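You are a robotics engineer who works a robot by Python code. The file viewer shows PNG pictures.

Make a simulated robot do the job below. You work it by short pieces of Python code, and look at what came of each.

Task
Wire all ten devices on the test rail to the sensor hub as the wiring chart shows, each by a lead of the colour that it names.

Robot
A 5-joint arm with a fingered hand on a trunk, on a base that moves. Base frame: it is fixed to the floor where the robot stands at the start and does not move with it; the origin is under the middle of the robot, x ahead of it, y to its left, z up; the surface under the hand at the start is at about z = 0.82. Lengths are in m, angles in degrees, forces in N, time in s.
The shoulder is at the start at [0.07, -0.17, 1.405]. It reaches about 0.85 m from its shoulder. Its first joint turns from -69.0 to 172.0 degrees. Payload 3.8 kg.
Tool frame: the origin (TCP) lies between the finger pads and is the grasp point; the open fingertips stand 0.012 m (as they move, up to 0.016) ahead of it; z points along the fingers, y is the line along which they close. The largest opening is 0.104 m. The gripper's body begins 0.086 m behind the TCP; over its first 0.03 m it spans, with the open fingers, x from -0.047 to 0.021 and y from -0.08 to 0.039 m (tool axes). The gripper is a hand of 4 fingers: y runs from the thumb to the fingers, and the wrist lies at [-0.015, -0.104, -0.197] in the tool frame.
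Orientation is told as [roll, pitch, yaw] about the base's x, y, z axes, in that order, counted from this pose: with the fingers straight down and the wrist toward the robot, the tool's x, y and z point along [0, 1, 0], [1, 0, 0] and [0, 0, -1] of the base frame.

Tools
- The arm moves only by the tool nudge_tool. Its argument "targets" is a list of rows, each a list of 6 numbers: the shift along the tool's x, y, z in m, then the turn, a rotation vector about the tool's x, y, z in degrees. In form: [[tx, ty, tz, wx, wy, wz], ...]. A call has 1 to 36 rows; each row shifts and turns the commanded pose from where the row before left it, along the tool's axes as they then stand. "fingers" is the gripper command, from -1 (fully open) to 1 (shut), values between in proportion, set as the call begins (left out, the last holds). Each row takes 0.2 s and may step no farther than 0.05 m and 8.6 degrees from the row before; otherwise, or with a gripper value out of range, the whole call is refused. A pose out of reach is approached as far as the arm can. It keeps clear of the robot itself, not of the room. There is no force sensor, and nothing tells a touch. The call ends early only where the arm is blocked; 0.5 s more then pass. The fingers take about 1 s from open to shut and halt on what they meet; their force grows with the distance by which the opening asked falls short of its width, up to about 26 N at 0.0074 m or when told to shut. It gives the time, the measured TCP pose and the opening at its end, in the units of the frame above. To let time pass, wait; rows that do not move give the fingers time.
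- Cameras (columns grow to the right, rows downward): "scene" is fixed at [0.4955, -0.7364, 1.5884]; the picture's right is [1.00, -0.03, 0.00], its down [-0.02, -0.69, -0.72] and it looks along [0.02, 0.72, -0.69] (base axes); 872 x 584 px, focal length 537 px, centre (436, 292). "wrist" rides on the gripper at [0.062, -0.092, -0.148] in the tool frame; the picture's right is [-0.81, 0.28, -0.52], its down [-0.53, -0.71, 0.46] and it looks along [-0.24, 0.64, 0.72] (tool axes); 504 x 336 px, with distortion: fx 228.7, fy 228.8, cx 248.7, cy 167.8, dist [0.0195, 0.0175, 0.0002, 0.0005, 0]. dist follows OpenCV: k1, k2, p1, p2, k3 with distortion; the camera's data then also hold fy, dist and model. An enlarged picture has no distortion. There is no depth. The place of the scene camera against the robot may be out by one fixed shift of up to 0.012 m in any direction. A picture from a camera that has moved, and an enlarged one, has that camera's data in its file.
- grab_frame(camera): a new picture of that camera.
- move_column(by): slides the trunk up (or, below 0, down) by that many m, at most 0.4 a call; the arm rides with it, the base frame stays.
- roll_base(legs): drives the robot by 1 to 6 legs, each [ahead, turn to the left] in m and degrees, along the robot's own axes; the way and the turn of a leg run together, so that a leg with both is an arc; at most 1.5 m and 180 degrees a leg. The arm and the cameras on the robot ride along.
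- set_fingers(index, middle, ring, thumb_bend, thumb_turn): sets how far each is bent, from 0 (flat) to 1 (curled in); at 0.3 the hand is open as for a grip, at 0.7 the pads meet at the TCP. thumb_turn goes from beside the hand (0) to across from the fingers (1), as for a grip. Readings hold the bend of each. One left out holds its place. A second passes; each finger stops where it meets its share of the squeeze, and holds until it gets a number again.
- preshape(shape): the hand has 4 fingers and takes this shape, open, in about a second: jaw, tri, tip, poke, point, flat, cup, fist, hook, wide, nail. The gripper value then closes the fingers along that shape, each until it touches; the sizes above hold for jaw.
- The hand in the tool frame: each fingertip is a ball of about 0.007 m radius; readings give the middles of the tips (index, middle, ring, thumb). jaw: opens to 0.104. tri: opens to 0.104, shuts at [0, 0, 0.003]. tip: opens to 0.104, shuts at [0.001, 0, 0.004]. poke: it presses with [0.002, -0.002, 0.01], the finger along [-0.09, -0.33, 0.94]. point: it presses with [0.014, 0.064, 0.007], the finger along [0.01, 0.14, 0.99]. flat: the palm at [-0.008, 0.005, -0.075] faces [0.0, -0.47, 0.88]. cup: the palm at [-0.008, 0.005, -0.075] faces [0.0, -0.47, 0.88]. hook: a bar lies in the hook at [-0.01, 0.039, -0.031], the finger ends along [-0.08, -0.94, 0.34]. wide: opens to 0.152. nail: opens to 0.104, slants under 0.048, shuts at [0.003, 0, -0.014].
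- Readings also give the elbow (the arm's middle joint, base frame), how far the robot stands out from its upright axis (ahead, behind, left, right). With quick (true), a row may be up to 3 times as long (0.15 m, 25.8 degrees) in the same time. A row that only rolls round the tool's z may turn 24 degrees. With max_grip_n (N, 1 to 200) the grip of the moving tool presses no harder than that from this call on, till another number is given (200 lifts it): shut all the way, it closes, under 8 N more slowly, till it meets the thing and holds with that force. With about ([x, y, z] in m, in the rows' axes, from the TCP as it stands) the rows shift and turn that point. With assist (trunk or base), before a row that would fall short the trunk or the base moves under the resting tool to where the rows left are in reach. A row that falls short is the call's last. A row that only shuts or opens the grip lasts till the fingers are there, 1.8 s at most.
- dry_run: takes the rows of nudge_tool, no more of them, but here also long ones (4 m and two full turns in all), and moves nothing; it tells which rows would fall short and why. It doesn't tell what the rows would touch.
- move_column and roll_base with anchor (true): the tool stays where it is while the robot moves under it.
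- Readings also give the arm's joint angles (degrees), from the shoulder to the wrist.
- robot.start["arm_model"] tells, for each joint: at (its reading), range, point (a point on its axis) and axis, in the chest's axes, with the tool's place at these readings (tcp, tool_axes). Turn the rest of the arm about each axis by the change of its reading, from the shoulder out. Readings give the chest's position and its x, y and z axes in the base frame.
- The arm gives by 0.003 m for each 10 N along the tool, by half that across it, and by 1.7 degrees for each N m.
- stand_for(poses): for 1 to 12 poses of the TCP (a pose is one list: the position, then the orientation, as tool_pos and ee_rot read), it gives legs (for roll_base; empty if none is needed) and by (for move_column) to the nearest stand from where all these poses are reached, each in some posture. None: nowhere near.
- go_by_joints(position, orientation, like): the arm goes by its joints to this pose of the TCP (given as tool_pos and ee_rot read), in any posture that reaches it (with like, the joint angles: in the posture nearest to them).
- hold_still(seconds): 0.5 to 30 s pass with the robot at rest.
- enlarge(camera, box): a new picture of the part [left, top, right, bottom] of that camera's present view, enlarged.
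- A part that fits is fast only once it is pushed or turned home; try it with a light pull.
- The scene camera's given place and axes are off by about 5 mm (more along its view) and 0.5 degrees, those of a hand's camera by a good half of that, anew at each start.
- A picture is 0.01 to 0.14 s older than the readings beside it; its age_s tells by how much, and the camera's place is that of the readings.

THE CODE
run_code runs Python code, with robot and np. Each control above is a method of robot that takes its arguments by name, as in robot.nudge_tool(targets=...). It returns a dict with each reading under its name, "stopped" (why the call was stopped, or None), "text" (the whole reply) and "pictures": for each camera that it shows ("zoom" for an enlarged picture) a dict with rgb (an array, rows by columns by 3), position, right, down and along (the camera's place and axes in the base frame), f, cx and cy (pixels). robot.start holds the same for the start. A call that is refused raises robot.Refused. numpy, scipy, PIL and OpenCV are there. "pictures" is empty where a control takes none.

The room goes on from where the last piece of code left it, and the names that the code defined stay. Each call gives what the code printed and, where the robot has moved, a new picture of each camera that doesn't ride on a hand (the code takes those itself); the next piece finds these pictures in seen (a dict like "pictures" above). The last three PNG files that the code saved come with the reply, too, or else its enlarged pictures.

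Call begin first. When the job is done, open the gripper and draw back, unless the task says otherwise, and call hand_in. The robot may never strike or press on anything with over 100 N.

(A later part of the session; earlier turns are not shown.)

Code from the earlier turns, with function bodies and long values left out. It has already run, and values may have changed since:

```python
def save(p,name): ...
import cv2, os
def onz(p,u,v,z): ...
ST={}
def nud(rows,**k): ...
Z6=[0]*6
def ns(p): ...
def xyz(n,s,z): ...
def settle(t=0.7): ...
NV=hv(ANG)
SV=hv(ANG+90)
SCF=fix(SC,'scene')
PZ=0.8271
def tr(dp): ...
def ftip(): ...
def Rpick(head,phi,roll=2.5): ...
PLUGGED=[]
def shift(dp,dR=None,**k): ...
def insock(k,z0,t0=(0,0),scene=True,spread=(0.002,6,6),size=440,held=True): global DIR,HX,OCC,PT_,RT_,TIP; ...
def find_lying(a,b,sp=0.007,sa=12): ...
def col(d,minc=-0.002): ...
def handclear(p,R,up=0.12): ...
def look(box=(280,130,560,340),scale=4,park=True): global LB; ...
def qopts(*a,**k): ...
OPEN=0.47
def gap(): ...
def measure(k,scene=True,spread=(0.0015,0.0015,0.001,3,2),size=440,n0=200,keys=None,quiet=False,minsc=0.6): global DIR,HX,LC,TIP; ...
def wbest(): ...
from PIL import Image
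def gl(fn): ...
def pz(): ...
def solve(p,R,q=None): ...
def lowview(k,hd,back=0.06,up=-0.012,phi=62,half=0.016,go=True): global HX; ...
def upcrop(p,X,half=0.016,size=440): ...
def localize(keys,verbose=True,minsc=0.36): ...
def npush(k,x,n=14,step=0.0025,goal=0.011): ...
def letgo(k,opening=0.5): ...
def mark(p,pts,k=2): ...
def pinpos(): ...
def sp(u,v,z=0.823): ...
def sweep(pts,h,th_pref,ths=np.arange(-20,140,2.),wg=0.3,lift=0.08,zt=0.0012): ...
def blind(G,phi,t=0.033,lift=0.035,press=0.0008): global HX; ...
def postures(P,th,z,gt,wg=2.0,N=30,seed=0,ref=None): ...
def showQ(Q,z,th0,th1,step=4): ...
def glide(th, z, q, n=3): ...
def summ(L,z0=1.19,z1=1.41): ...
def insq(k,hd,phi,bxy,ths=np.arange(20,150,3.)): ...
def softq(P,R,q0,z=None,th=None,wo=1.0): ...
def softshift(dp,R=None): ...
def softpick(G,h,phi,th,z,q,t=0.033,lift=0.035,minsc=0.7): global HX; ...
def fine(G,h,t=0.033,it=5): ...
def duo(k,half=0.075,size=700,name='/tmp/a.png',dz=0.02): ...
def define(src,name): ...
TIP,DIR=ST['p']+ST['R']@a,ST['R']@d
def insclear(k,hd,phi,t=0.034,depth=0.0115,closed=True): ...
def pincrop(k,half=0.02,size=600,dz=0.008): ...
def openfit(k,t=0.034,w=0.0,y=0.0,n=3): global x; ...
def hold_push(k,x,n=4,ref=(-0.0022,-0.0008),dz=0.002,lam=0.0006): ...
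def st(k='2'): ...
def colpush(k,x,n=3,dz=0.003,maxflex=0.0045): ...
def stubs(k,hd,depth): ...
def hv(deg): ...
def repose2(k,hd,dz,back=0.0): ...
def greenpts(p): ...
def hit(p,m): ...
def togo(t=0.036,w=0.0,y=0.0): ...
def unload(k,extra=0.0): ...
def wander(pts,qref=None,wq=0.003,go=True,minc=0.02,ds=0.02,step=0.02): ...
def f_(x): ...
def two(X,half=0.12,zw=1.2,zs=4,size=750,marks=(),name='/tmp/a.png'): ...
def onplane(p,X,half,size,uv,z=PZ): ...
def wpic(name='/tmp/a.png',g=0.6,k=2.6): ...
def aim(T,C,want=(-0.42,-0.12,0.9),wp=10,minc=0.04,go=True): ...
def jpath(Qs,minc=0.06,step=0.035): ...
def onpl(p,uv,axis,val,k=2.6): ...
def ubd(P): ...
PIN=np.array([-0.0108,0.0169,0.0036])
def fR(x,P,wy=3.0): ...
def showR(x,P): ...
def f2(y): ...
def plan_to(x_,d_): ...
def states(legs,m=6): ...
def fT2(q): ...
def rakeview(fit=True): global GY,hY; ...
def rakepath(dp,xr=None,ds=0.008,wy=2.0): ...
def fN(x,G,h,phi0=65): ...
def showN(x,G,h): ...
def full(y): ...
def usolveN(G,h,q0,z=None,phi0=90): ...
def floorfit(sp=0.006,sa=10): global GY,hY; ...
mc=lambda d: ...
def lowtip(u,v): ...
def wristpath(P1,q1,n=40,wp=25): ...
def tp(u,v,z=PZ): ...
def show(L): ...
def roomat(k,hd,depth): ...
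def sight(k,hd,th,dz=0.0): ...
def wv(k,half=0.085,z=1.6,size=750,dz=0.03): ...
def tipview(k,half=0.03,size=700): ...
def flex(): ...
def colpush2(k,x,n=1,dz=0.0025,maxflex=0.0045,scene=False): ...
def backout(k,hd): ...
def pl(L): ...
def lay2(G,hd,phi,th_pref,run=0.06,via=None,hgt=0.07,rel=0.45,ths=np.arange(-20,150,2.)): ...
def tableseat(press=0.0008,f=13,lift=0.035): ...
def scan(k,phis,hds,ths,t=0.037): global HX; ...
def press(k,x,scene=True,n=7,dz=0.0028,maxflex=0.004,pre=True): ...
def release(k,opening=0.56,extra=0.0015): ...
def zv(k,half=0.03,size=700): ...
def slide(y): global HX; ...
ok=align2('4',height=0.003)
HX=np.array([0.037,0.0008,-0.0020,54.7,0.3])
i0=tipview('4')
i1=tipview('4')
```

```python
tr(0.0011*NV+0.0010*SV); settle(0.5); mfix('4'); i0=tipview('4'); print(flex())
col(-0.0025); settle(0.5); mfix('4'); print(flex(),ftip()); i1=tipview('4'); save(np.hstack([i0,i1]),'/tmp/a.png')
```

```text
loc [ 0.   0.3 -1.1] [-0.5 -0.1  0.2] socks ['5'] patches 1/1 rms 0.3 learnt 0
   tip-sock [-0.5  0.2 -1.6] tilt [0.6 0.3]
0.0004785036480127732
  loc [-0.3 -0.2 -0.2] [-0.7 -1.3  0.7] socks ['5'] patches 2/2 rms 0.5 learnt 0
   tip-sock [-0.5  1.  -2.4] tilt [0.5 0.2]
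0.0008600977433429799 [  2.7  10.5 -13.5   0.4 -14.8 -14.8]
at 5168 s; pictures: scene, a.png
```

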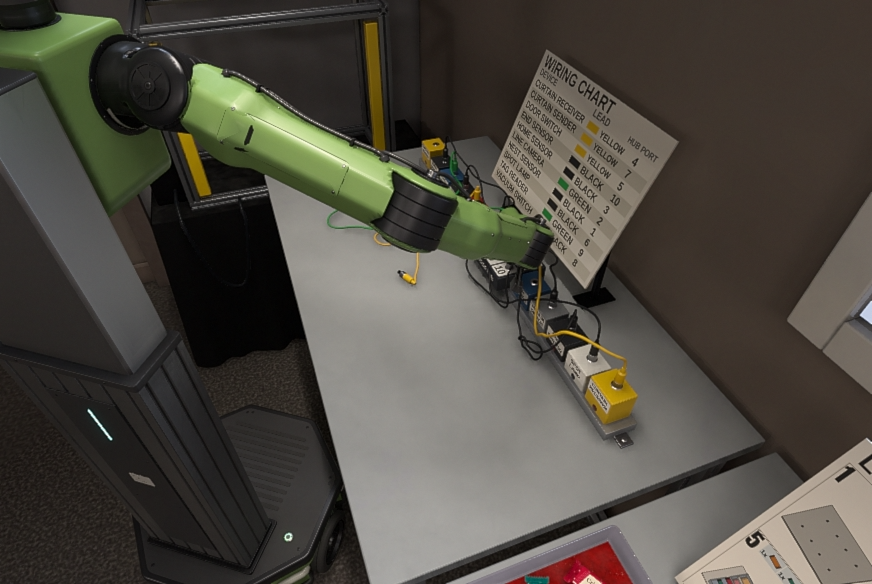

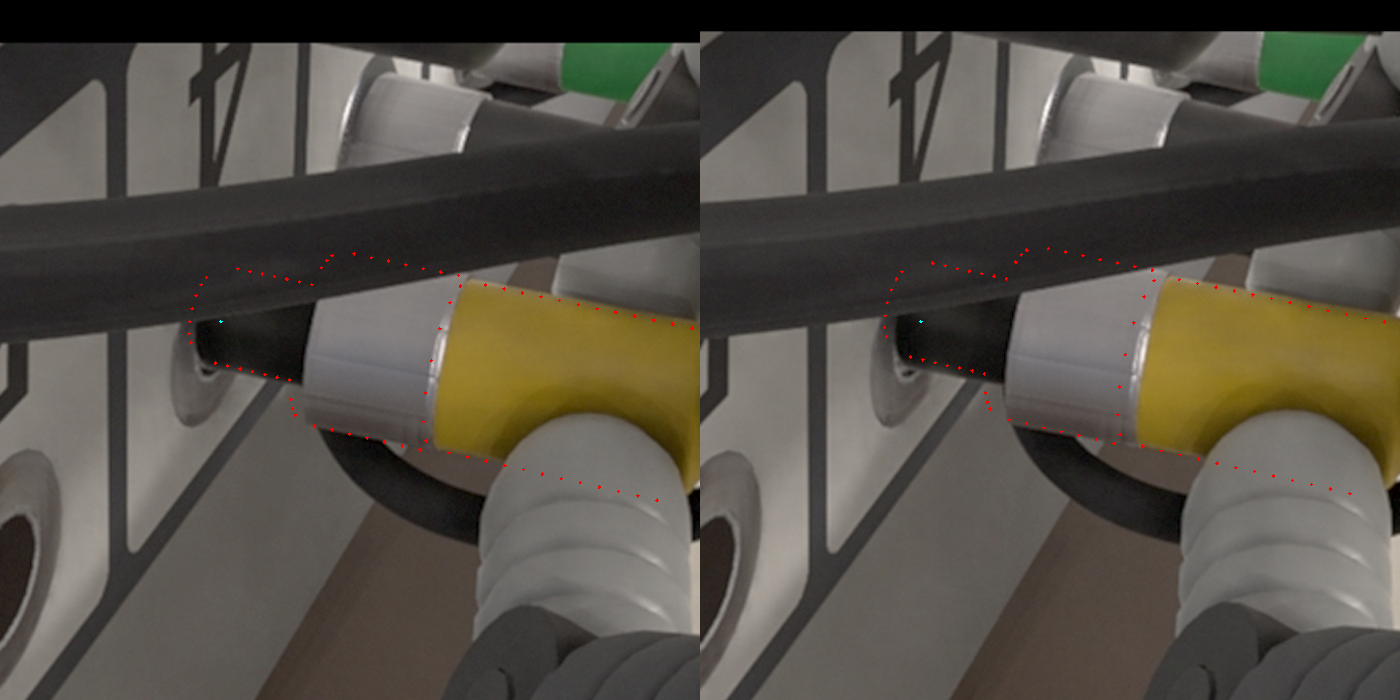

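```python
col(0.006); settle(0.5); mfix('4'); i0=tipview('4',half=0.018); print(flex(),ftip())
DNI=0.84*NV-0.54*SV; VW=0.54*NV+0.84*SV
shift(DNI*0.0012); settle(0.5); mfix('4'); i1=tipview('4',half=0.018); save(np.hstack([i0,i1]),'/tmp/a.png')
```

```text
loc [-0.9 -0.1  0.5] [ 0.  -0.4  0.8] socks ['5'] patches 2/2 rms 0.3 learnt 0
   tip-sock [0.3 1.5 1. ] tilt [0.7 0.3]
0.0003080863824172768 [  2.6   9.8 -11.3   3.2 -14.2 -15. ]
  loc [-0.1  0.3 -1.1] [-0.5 -0.2  0.3] socks ['5'] patches 1/1 rms 0.3 learnt 0
   tip-sock [1.2 0.4 1.4] tilt [0.7 0.3]
at 5171 s; pictures: scene, a.png
```

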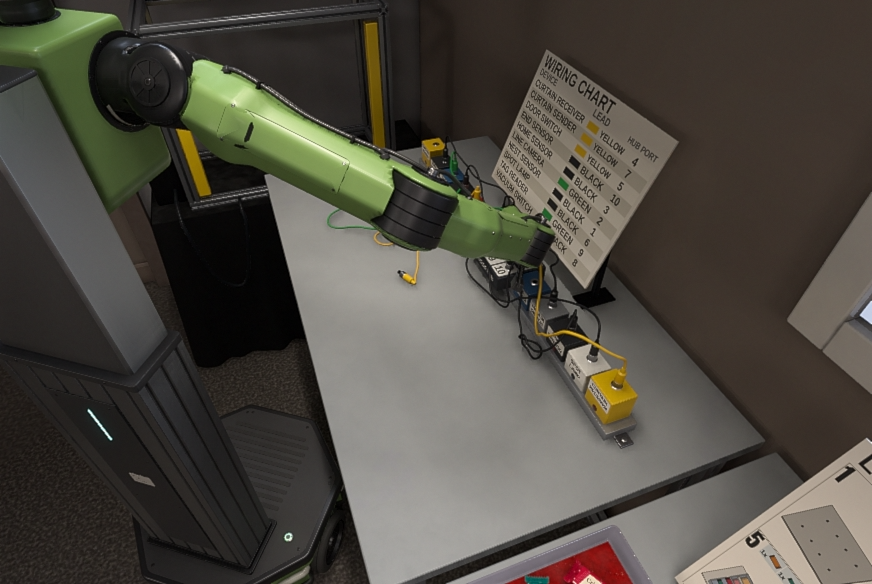

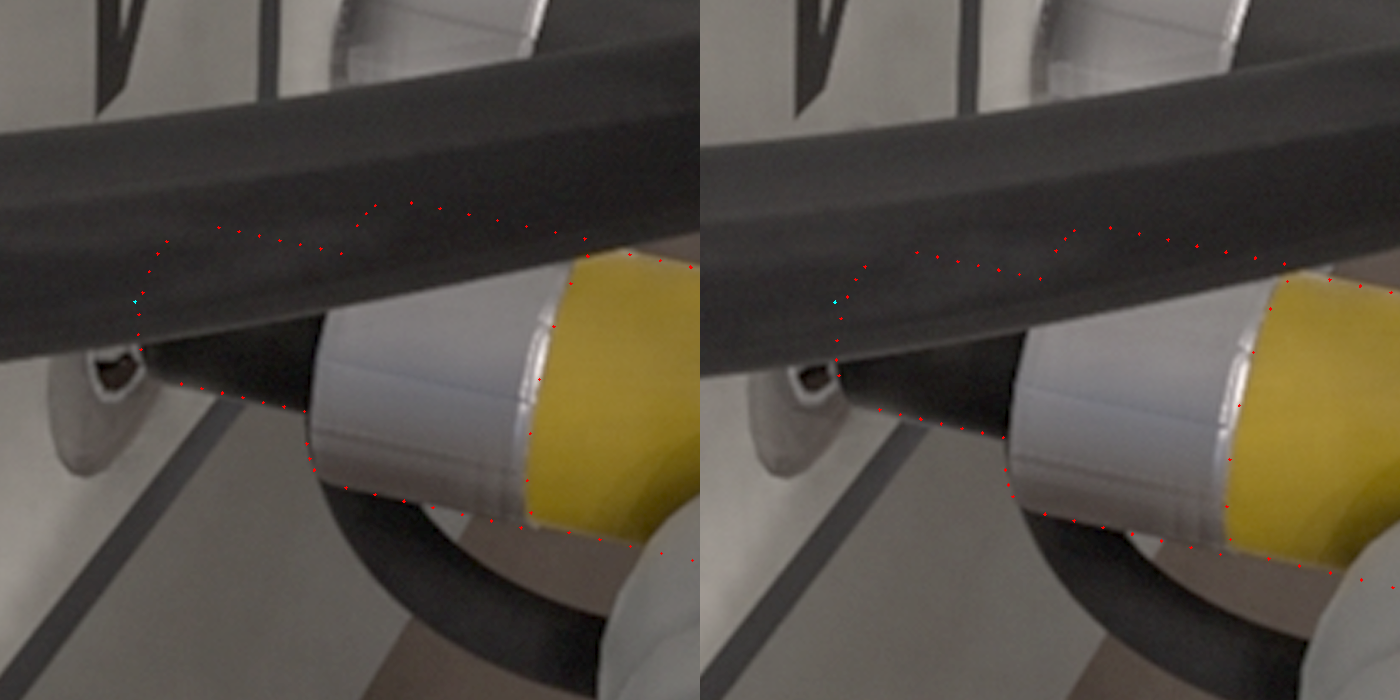

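```python
col(-0.005); settle(0.5); mfix('4'); i0=tipview('4',half=0.022); print(flex(),ftip())
save(np.hstack([i0,wv('4',size=700)]),'/tmp/a.png')
```

```text
loc [-0.4  1.1 -0.8] [-0.5 -0.7  0.8] socks ['5'] patches 2/2 rms 0.4 learnt 0
   tip-sock [ 0.3  0.5 -2.3] tilt [0.5 0.2]
0.00025320597329737125 [  5.1   9.9 -13.3   3.2 -14.2 -15. ]
at 5172 s; pictures: scene, a.png
```

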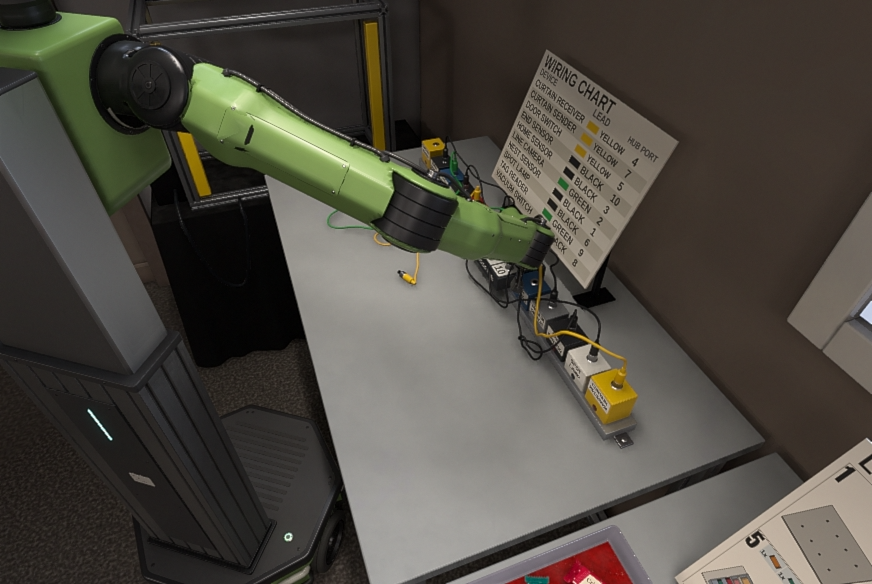

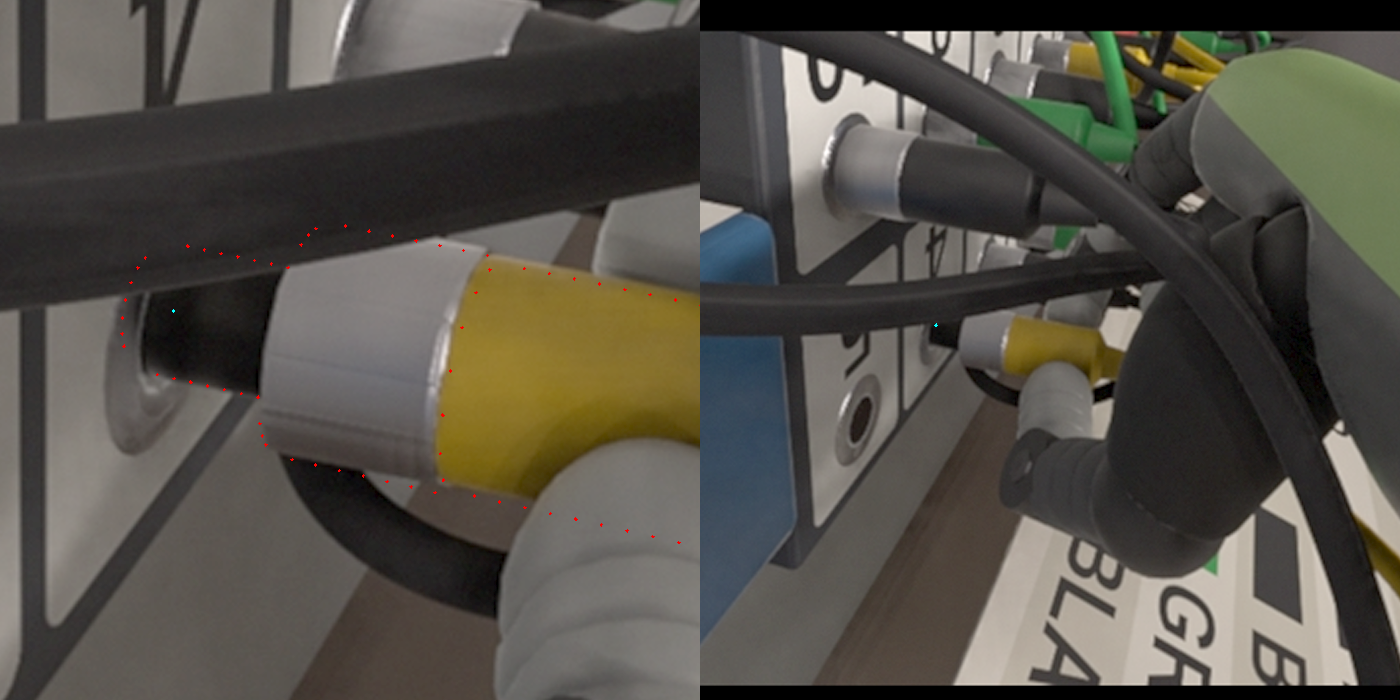

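```python
x=np.array([0.0023,0.5,0.2,0,0.])
x=colpush2('4',x,n=2,dz=0.0028); save(np.hstack([zv('4'),wv('4',size=700)]),'/tmp/a.png')
```

```text
4 depth 5.2 tilt n 2.4 s -6.9 [0.88] HX [38.4 -0.8 -0.5 55.9 -7.5] tool [11.1 10.5 26.7] [ 11.4   9.8 -11.2   3.5 -12.2 -14.6]
   chest z 1.2918 flex 0.0007 gap 22.0 w -1.7
4 depth 4.9 tilt n 5.3 s -4.2 [1.06] HX [36.3 -2.4 -1.1 52.2 -6.2] tool [10.7  9.9 25.2] [ 11.4   9.8 -11.2   2.4 -13.  -16.2]
   chest z 1.2897 flex 0.0011 gap 22.8 w -3.1
at 5175 s; pictures: scene, b.png, a.png
```

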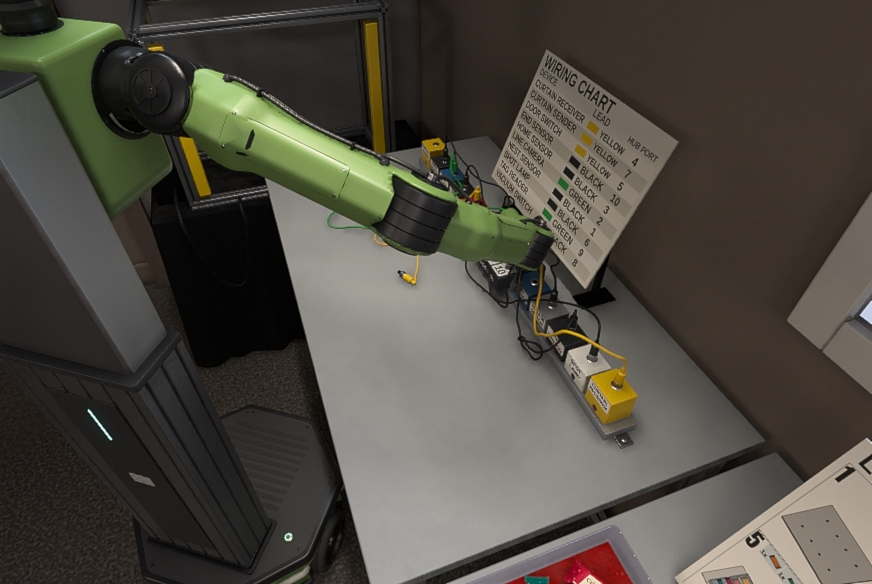

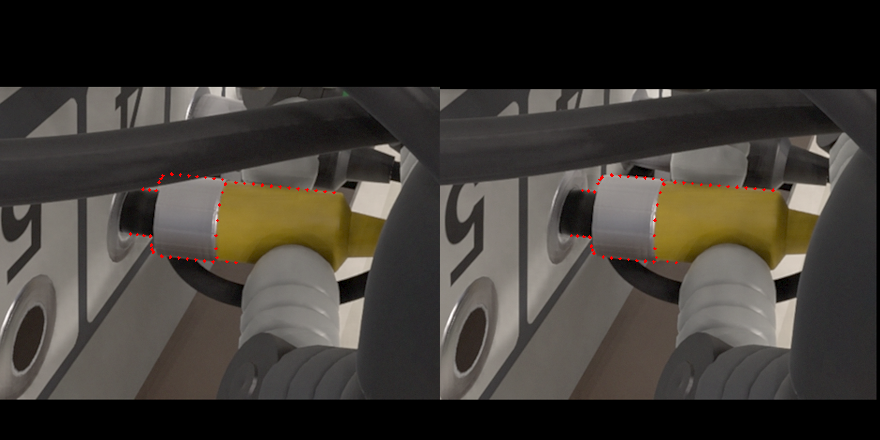

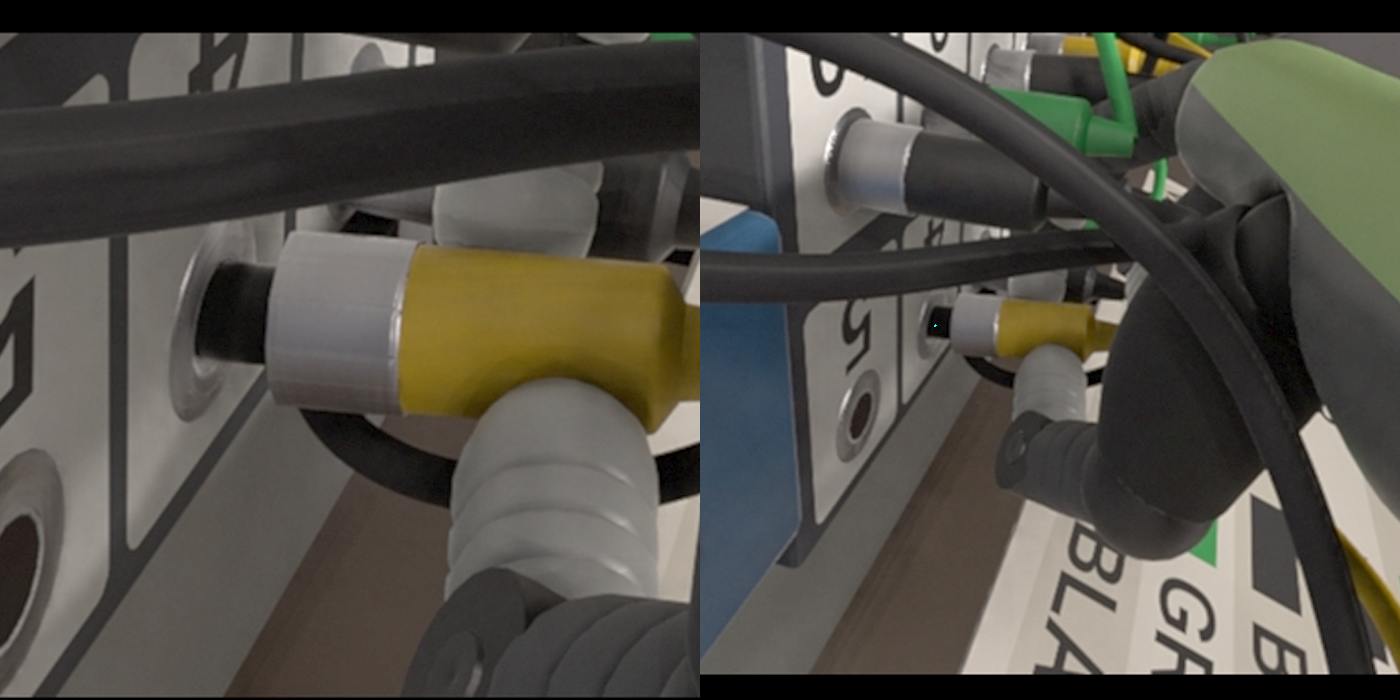

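```python
for f in (0.85,0.74,0.62): nud([Z6]*2,fingers=f)
settle(0.5); print(gap(),ftip(),flex()); col(0.004); settle(0.5); print(flex())
x,o=insock('4',0.005,(2,-2),scene=False,spread=(0.002,5,5)); dp=togo(t=0.0385,w=0.0006,y=-0.0005); print(np.round(ns(dp)*1000,1)); save(np.hstack([cv2.resize(o[0],(700,700)),wv('4',size=700)]),'/tmp/a.png')
```

```text
34.9 [  2.9  17.2 -12.8   1.6 -17.7 -15.2] 0.00040602469998321863
0.0002691543127196611
4 depth 5.0 tilt n -1.8 s -2.4 [1.17] HX [36.5  1.  -0.9 57.8 -1.2] tool [11.8  7.2 25.4] [  2.9  17.2 -12.8   1.8 -18.1 -15.2]
[ 0.6 -0.1  2. ]
at 5180 s; pictures: scene, a.png
```

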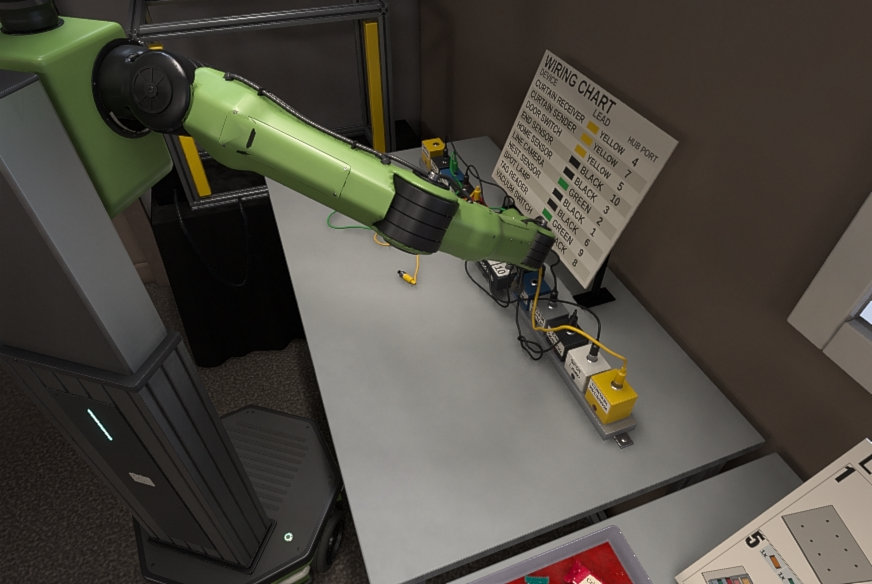

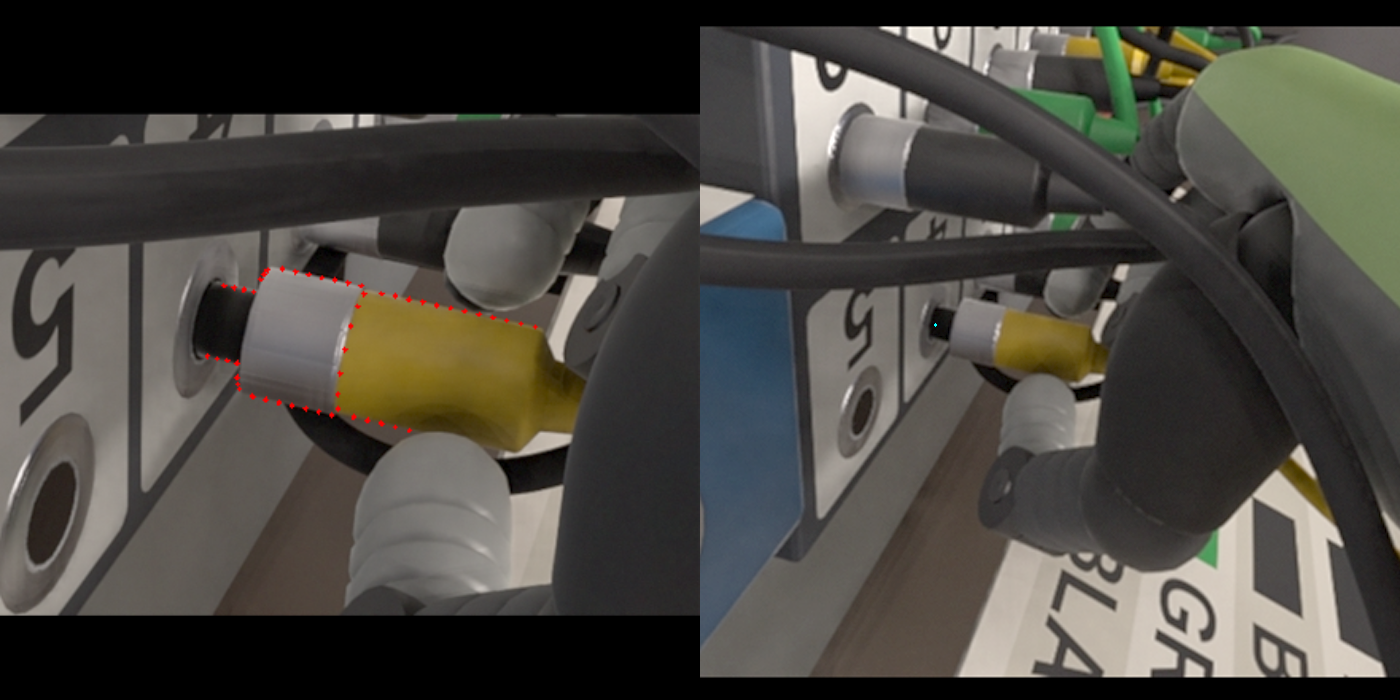

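```python
col(0.0022); nud([Z6],fingers=1,max_grip_n=8); settle(0.5); nud([Z6],fingers=1,max_grip_n=200); settle(0.5)
x,o=insock('4',x[0],x[1:3],scene=False,spread=(0.001,3,3)); print(gap(),wbest()); assert gap()>20 and abs(wbest())<3 and ftip()[0]<7
shift(np.clip(np.r_[DIR[:2],0]*0.028,-0.003,0.003)-SV*0.001); settle(0.5); x,o=insock('4',x[0],(0,1),scene=False,spread=(0.001,3,3))
x=press('4',x,scene=False,n=5,pre=False,maxflex=0.0036)
```

```text
4 depth 5.1 tilt n -2.8 s -2.9 [1.09] HX [39.4  2.2 -0.9 59.2 -1.4] tool [11.6  7.2 28.3] [  4.2  11.5 -12.8   3.1 -13.1 -14.7]
24.6 2.3
4 depth 4.1 tilt n 0.3 s -0.3 [1.14] HX [39.7  2.1 -0.7 55.3 -0.3] tool [ 9.5  5.4 29.5] [  4.2  11.5 -12.8   2.1 -13.6 -15.1]
4 depth 6.2 tilt n -2.2 s -4.6 [1.03] HX [39.4  3.8  0.3 59.3 -3.2] tool [10.1  6.5 27.3] [  4.2  11.5 -12.8   2.  -11.8 -15. ]
   flex 0.0007 gap 23.3 w 3.2
4 depth 6.6 tilt n -0.0 s -1.7 [0.99] HX [38.3  2.2 -0.6 56.2 -1.4] tool [ 9.8  6.1 25.6] [  3.6  11.  -13.    0.7 -12.7 -14.8]
   flex 0.0013 gap 23.7 w 1.8
4 depth 6.9 tilt n 1.6 s 0.5 [0.96] HX [37.6  1.7 -0.9 53.9 -0.1] tool [ 8.9  5.4 24.6] [  3.6  11.  -13.    0.7 -12.7 -14.8]
   flex 0.0019 gap 23.7 w 1.8
4 depth 10.3 tilt n 2.4 s 1.5 [0.67] HX [37.5  1.6 -1.  52.6  0.6] tool [ 8.8  4.9 21.1] [  3.6  11.  -13.    0.7 -12.7 -14.8]
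   flex 0.0015 gap 23.7 w 1.7
4 depth 11.2 tilt n 0.6 s -0.7 [0.72] HX [37.2  1.6 -1.  55.1 -0.7] tool [ 9.8  6.1 19.9] [  3.6  11.  -13.    0.4 -12.7 -16.4]
   flex 0.0026 gap 23.7 w 1.9
at 5192 s; pictures: scene, b.png, a.png
```

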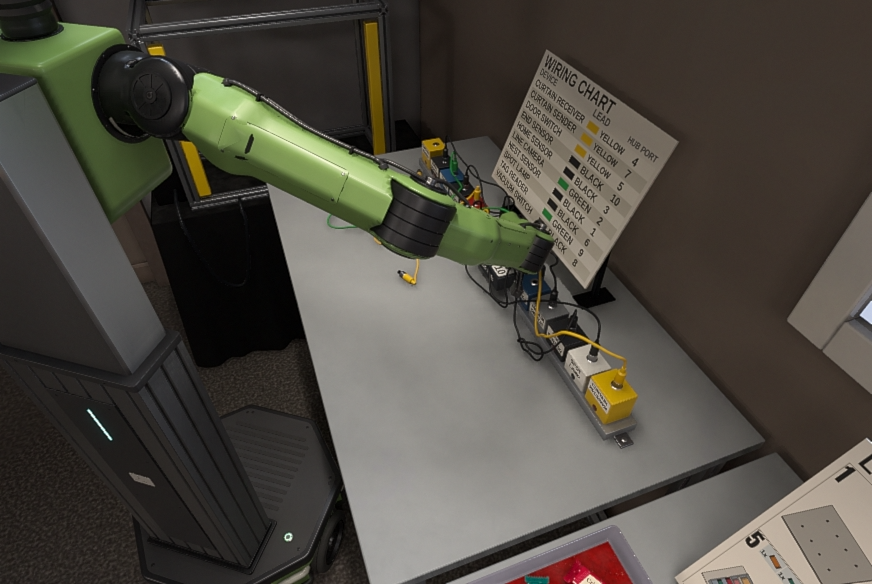

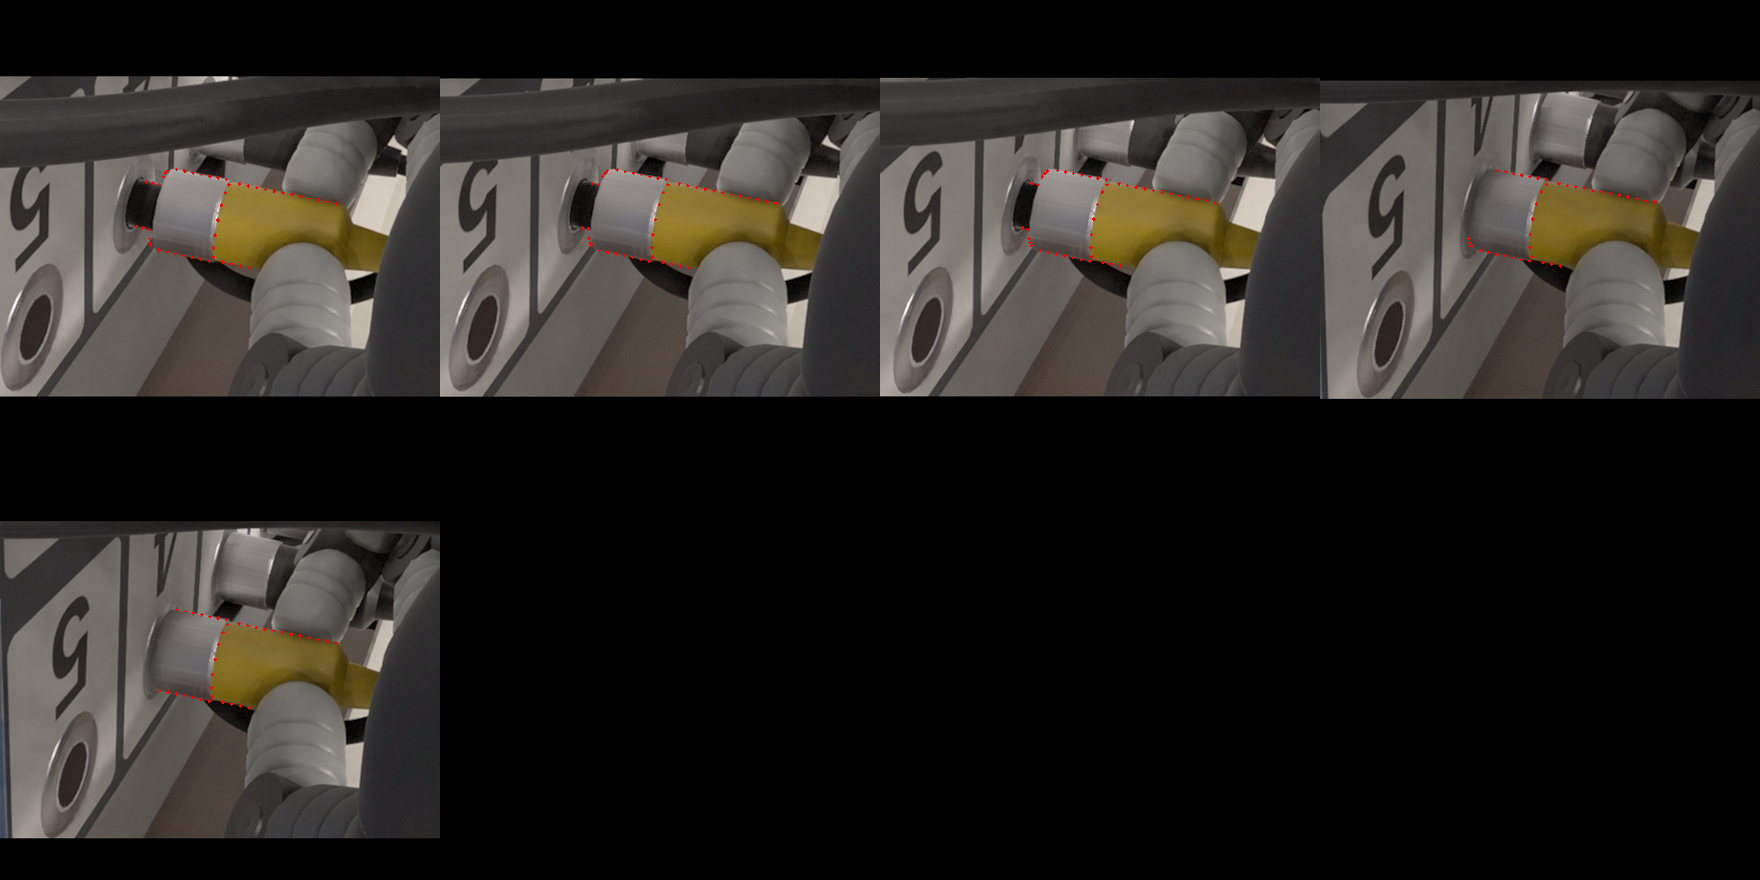

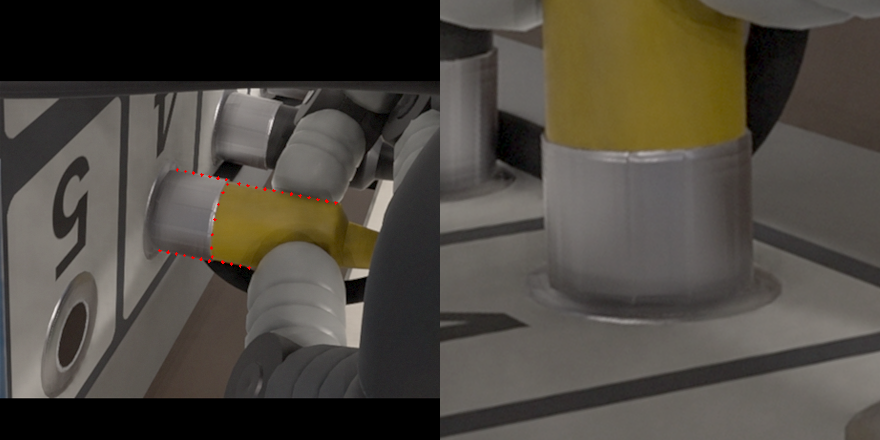

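```python
release('4',opening=0.63,extra=0.001); backout('4',24); save(wv('4',dz=0.05,half=0.1,z=1.3),'/tmp/c.png'); col(min(0.07,1.483-ST['cp'][2])); nud([Z6],fingers=OPEN); print(PLUGGED)
look((290,130,680,480),3.5)
```

```text
[ 9.3  4.7 21.4] chest [-0.0007 -0.0602  1.2916] [0.0002 0.0003] rot [-55.3, -0.1, 132.7] [  4.   10.5 -13.2   2.2 -12.4 -14.8]
['10', 'ES', '6', '7', '8', '9', 'TR', 'CR', 'VS', 'SL', 'DS', 'NS', '1', '2', '3', 'HS', '4']
at 5214 s; pictures: scene, b.png, c.png, a.png
```

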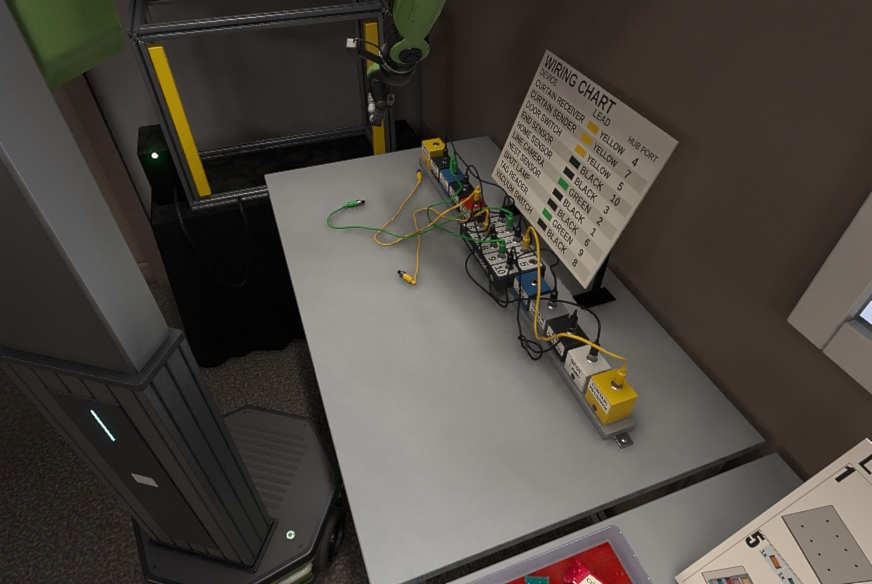

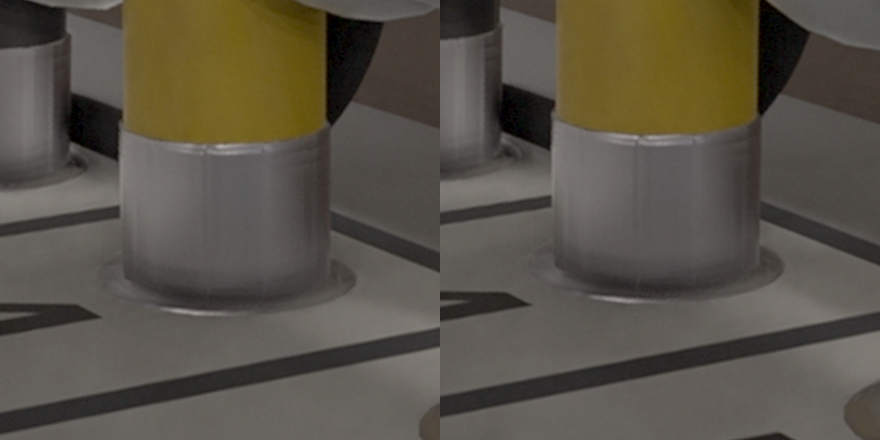

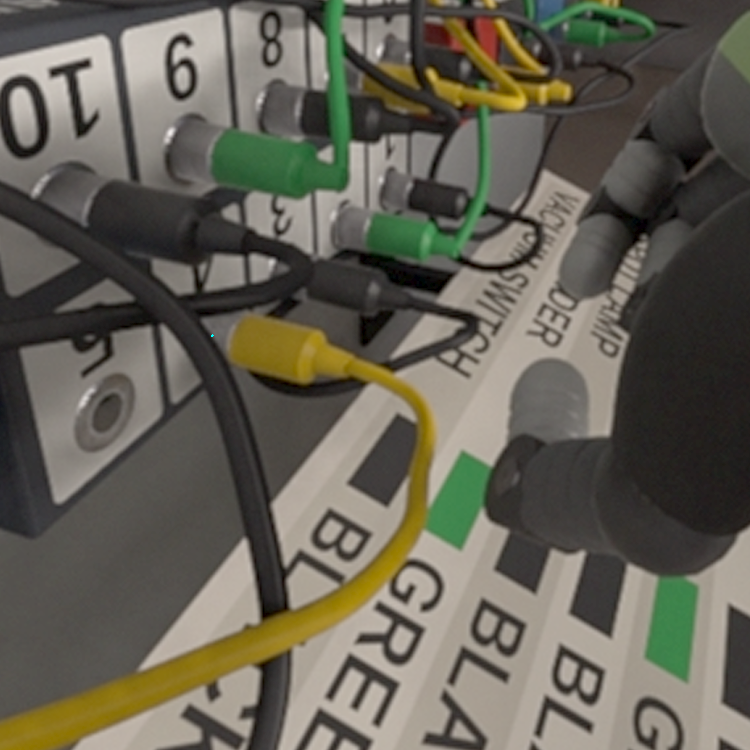

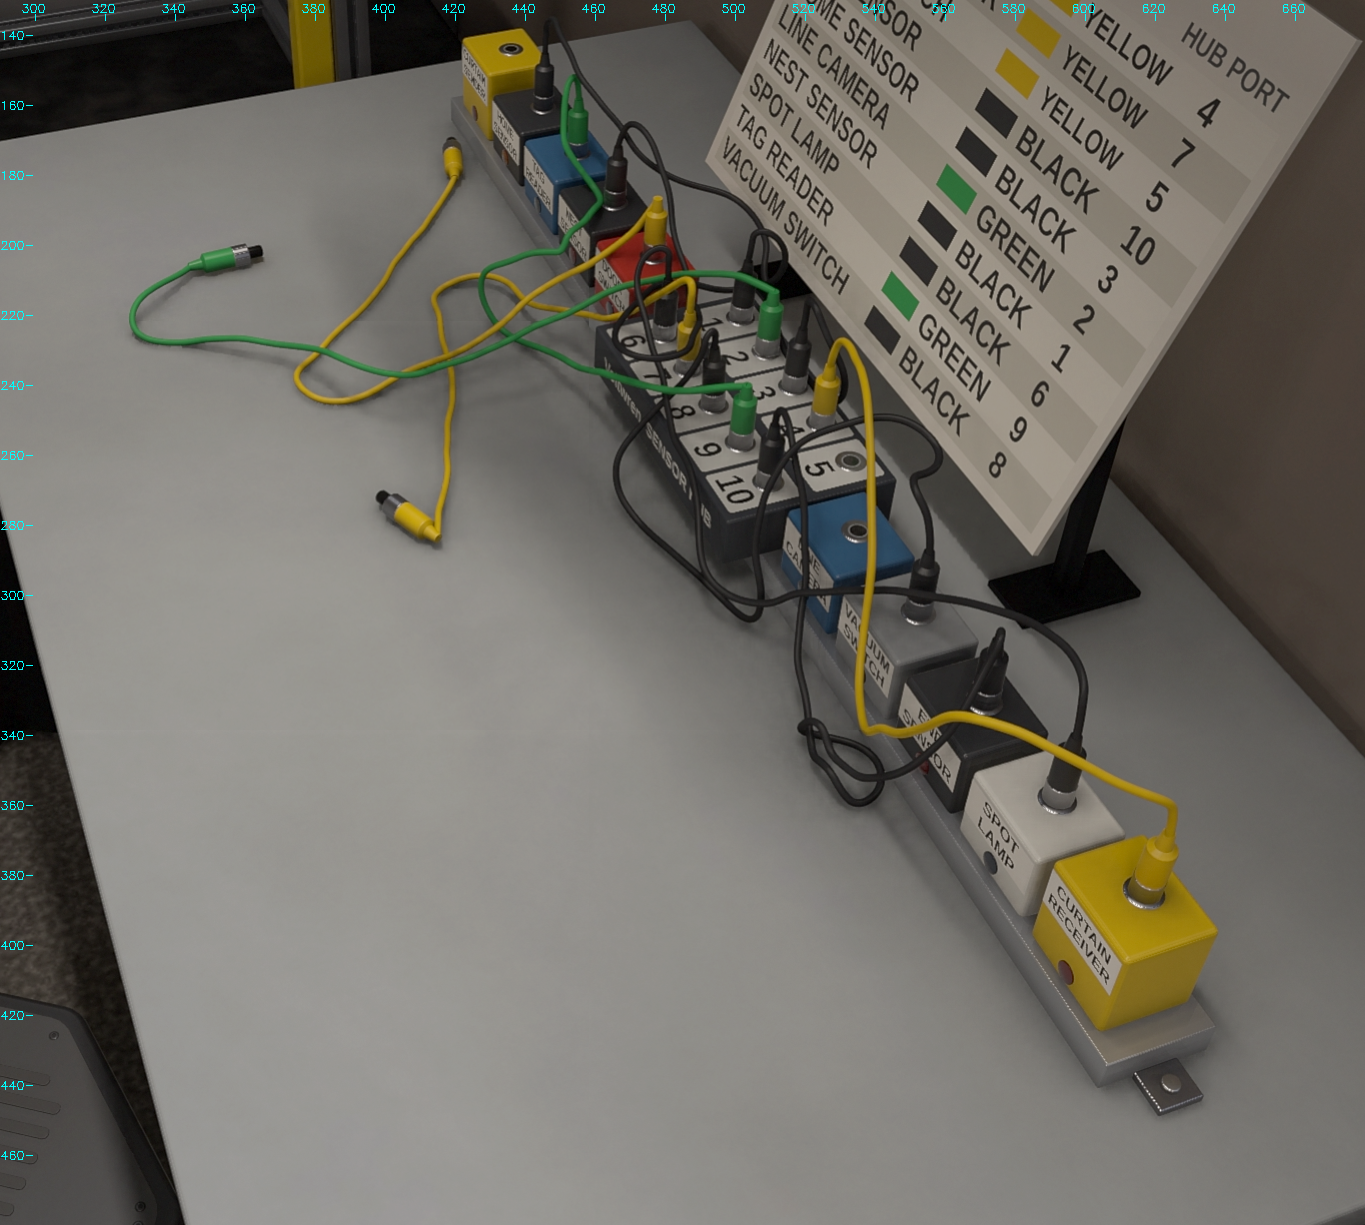

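```python
look((370,140,470,215),10,park=False); Image.open('/tmp/a.png').save('/tmp/b.png')
G3,h3,o=find_lying((419,169.5),(420.7,181.5)); save(o[0],'/tmp/a.png')
for phi in (55,60,65,75,90): print(phi,round(handclear(G3-Rpick(h3,phi)@PIN,Rpick(h3,phi)),4),pl(qopts(G3,h3,phi,np.arange(40,150,4.))))
```

```text
plug [0.6253 0.332  0.8271] head 92.2 [1.53]
55 -0.0157 []
60 -0.0164 []
65 -0.0172 []
75 -0.0188 []
90 -0.0213 []
at 5214 s; pictures: b.png, a.png
```

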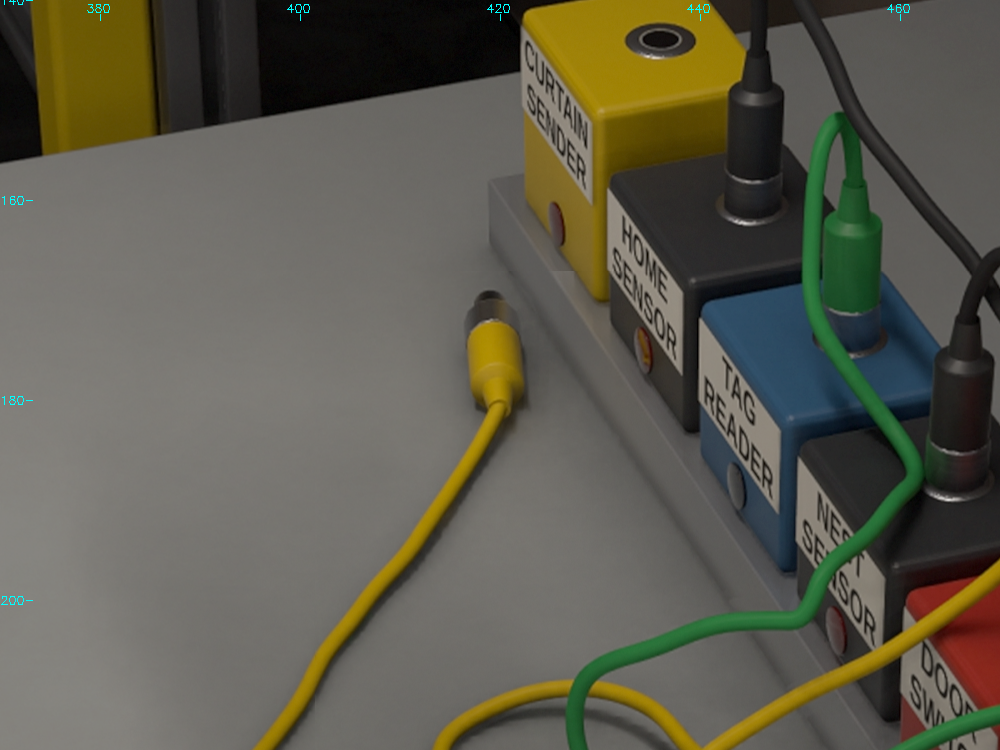

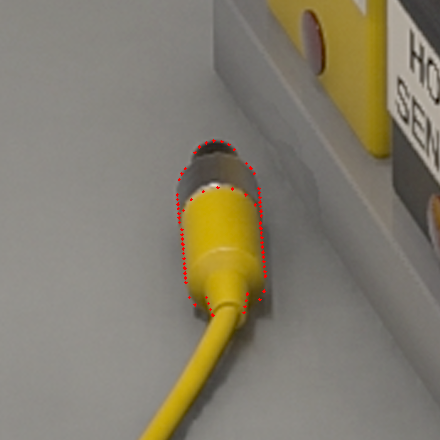

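```python
look((310,150,490,300),7,park=False)
for h_ in (30,45,55,65,80):
    for phi in (65,78,90): print(h_,phi,pl(qopts(xyz(0.54,0.26,PZ),h_,phi,np.arange(40,150,6.))))
for h_ in (25,40): 
    for phi in (78,90,105): print('G',h_,phi,pl(qopts(xyz(0.42,0.25,PZ),h_,phi,np.arange(40,150,6.))))
for uv in ((375,237),(378,243),(388,245),(400,239),(383,229),(395,216),(405,203),(385,238),(392,237)): print(uv,np.round(ns(onz(SCF,*uv,0.822)),3))
```

```text
30 65 [(106, 1.31, 1.1, 7), (112, 1.41, 2.0, 6)]
30 78 [(100, 1.31, 0.8, 4), (106, 1.41, 2.6, 21)]
30 90 [(100, 1.38, 2.8, 23)]
45 65 [(106, 1.3, 1.3, 11), (112, 1.39, 1.9, 13)]
45 78 [(106, 1.4, 1.7, 27)]
45 90 [(100, 1.36, 1.1, 15)]
55 65 [(106, 1.31, 1.6, 17), (112, 1.38, 2.1, 17)]
55 78 [(100, 1.28, 1.0, 7), (106, 1.39, 1.7, 28)]
55 90 [(100, 1.34, 1.0, 12)]
65 65 [(100, 1.23, 1.4, 10), (106, 1.31, 2.0, 24), (112, 1.38, 2.4, 22)]
65 78 [(100, 1.29, 1.2, 13), (106, 1.39, 1.8, 31)]
65 90 [(100, 1.32, 1.0, 13)]
80 65 [(94, 1.19, 1.5, 14), (100, 1.27, 2.3, 28), (106, 1.33, 2.8, 35), (112, 1.37, 3.3, 27), (118, 1.41, 3.7, 21)]
80 78 [(94, 1.2, 0.9, 7), (100, 1.32, 1.7, 25), (106, 1.39, 2.3, 39)]
80 90 [(100, 1.33, 1.3, 19), (106, 1.42, 2.0, 37)]
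G 25 78 []
G 25 90 []
G 25 105 []
G 40 78 []
G 40 90 []
G 40 105 []
(375, 237) [0.445 0.126 0.822]
(378, 243) [0.445 0.102 0.822]
(388, 245) [0.465 0.087 0.822]
(400, 239) [0.497 0.099 0.822]
(383, 229) [0.471 0.149 0.822]
(395, 216) [0.513 0.19  0.822]
(405, 203) [0.553 0.235 0.822]
(385, 238) [0.466 0.114 0.822]
(392, 237) [0.482 0.113 0.822]
at 5214 s; pictures: a.png
```

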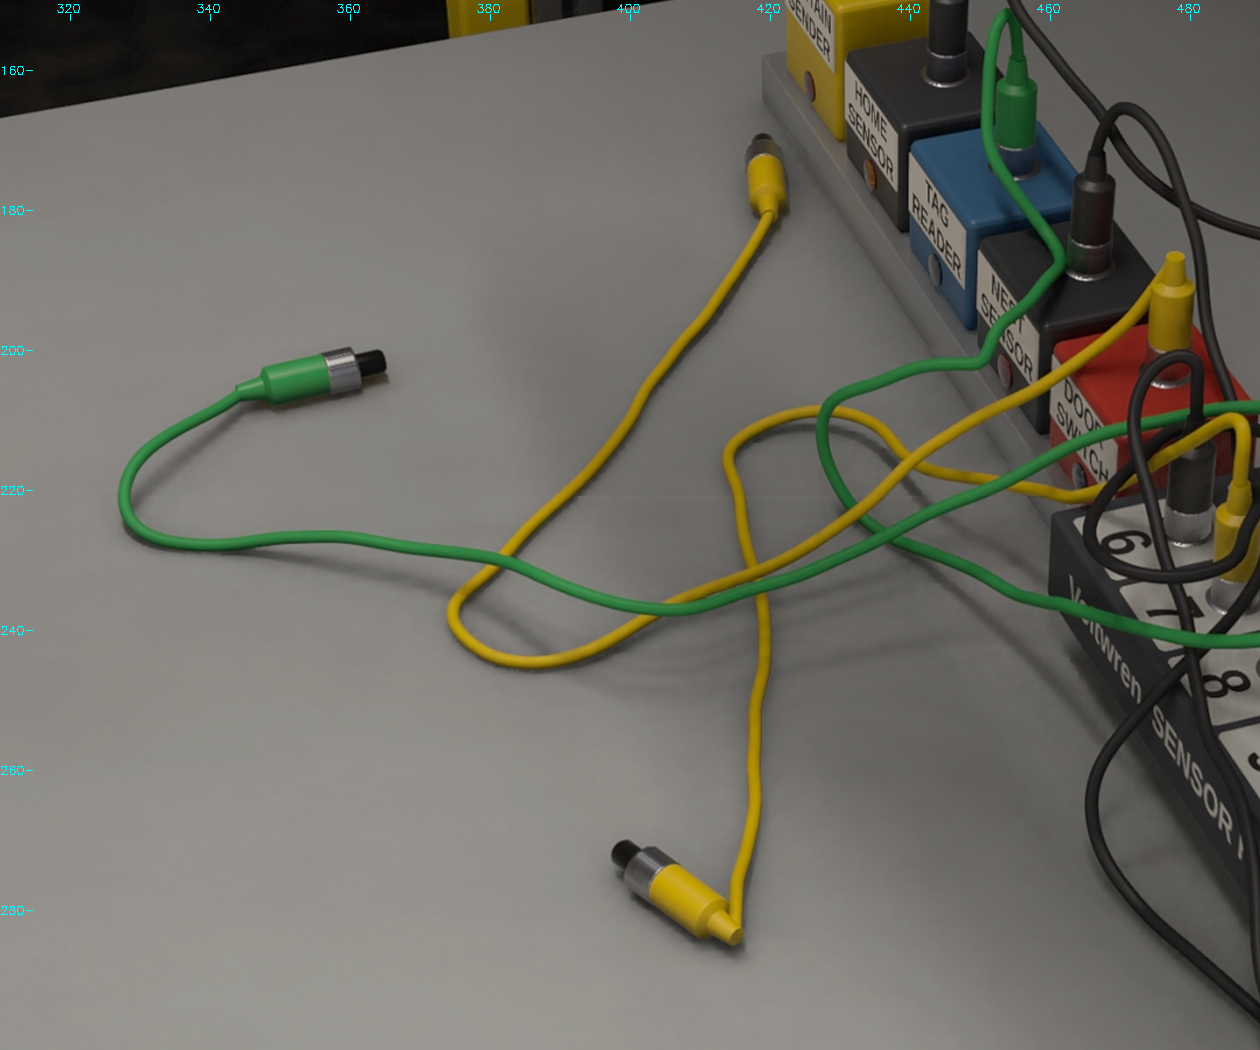

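```python
sweep([(0.468,0.107),(0.445,0.094),(0.420,0.078)],120,80)
look((310,150,490,300),7)
```

```text
th 80 z 1.273 [-14.  32. 120. -86.  63.] m 24 g 2.9
[0.4682 0.1059 0.8312]
  wp [0.446 0.092 0.817] err 0.000 [-17.  34. 130. -93.  65.] g [0.01 0.02 1.  ] clear 0.003 lim 14
  wp [0.421 0.076 0.817] err 0.000 [-21.  34. 134. -95.  65.] g [0.03 0.05 1.  ] clear 0.003 lim 10
[0.8303 0.8307 0.831  0.8314 0.8314 0.8314 0.8313 0.8313]
at 5241 s; pictures: scene, a.png
```

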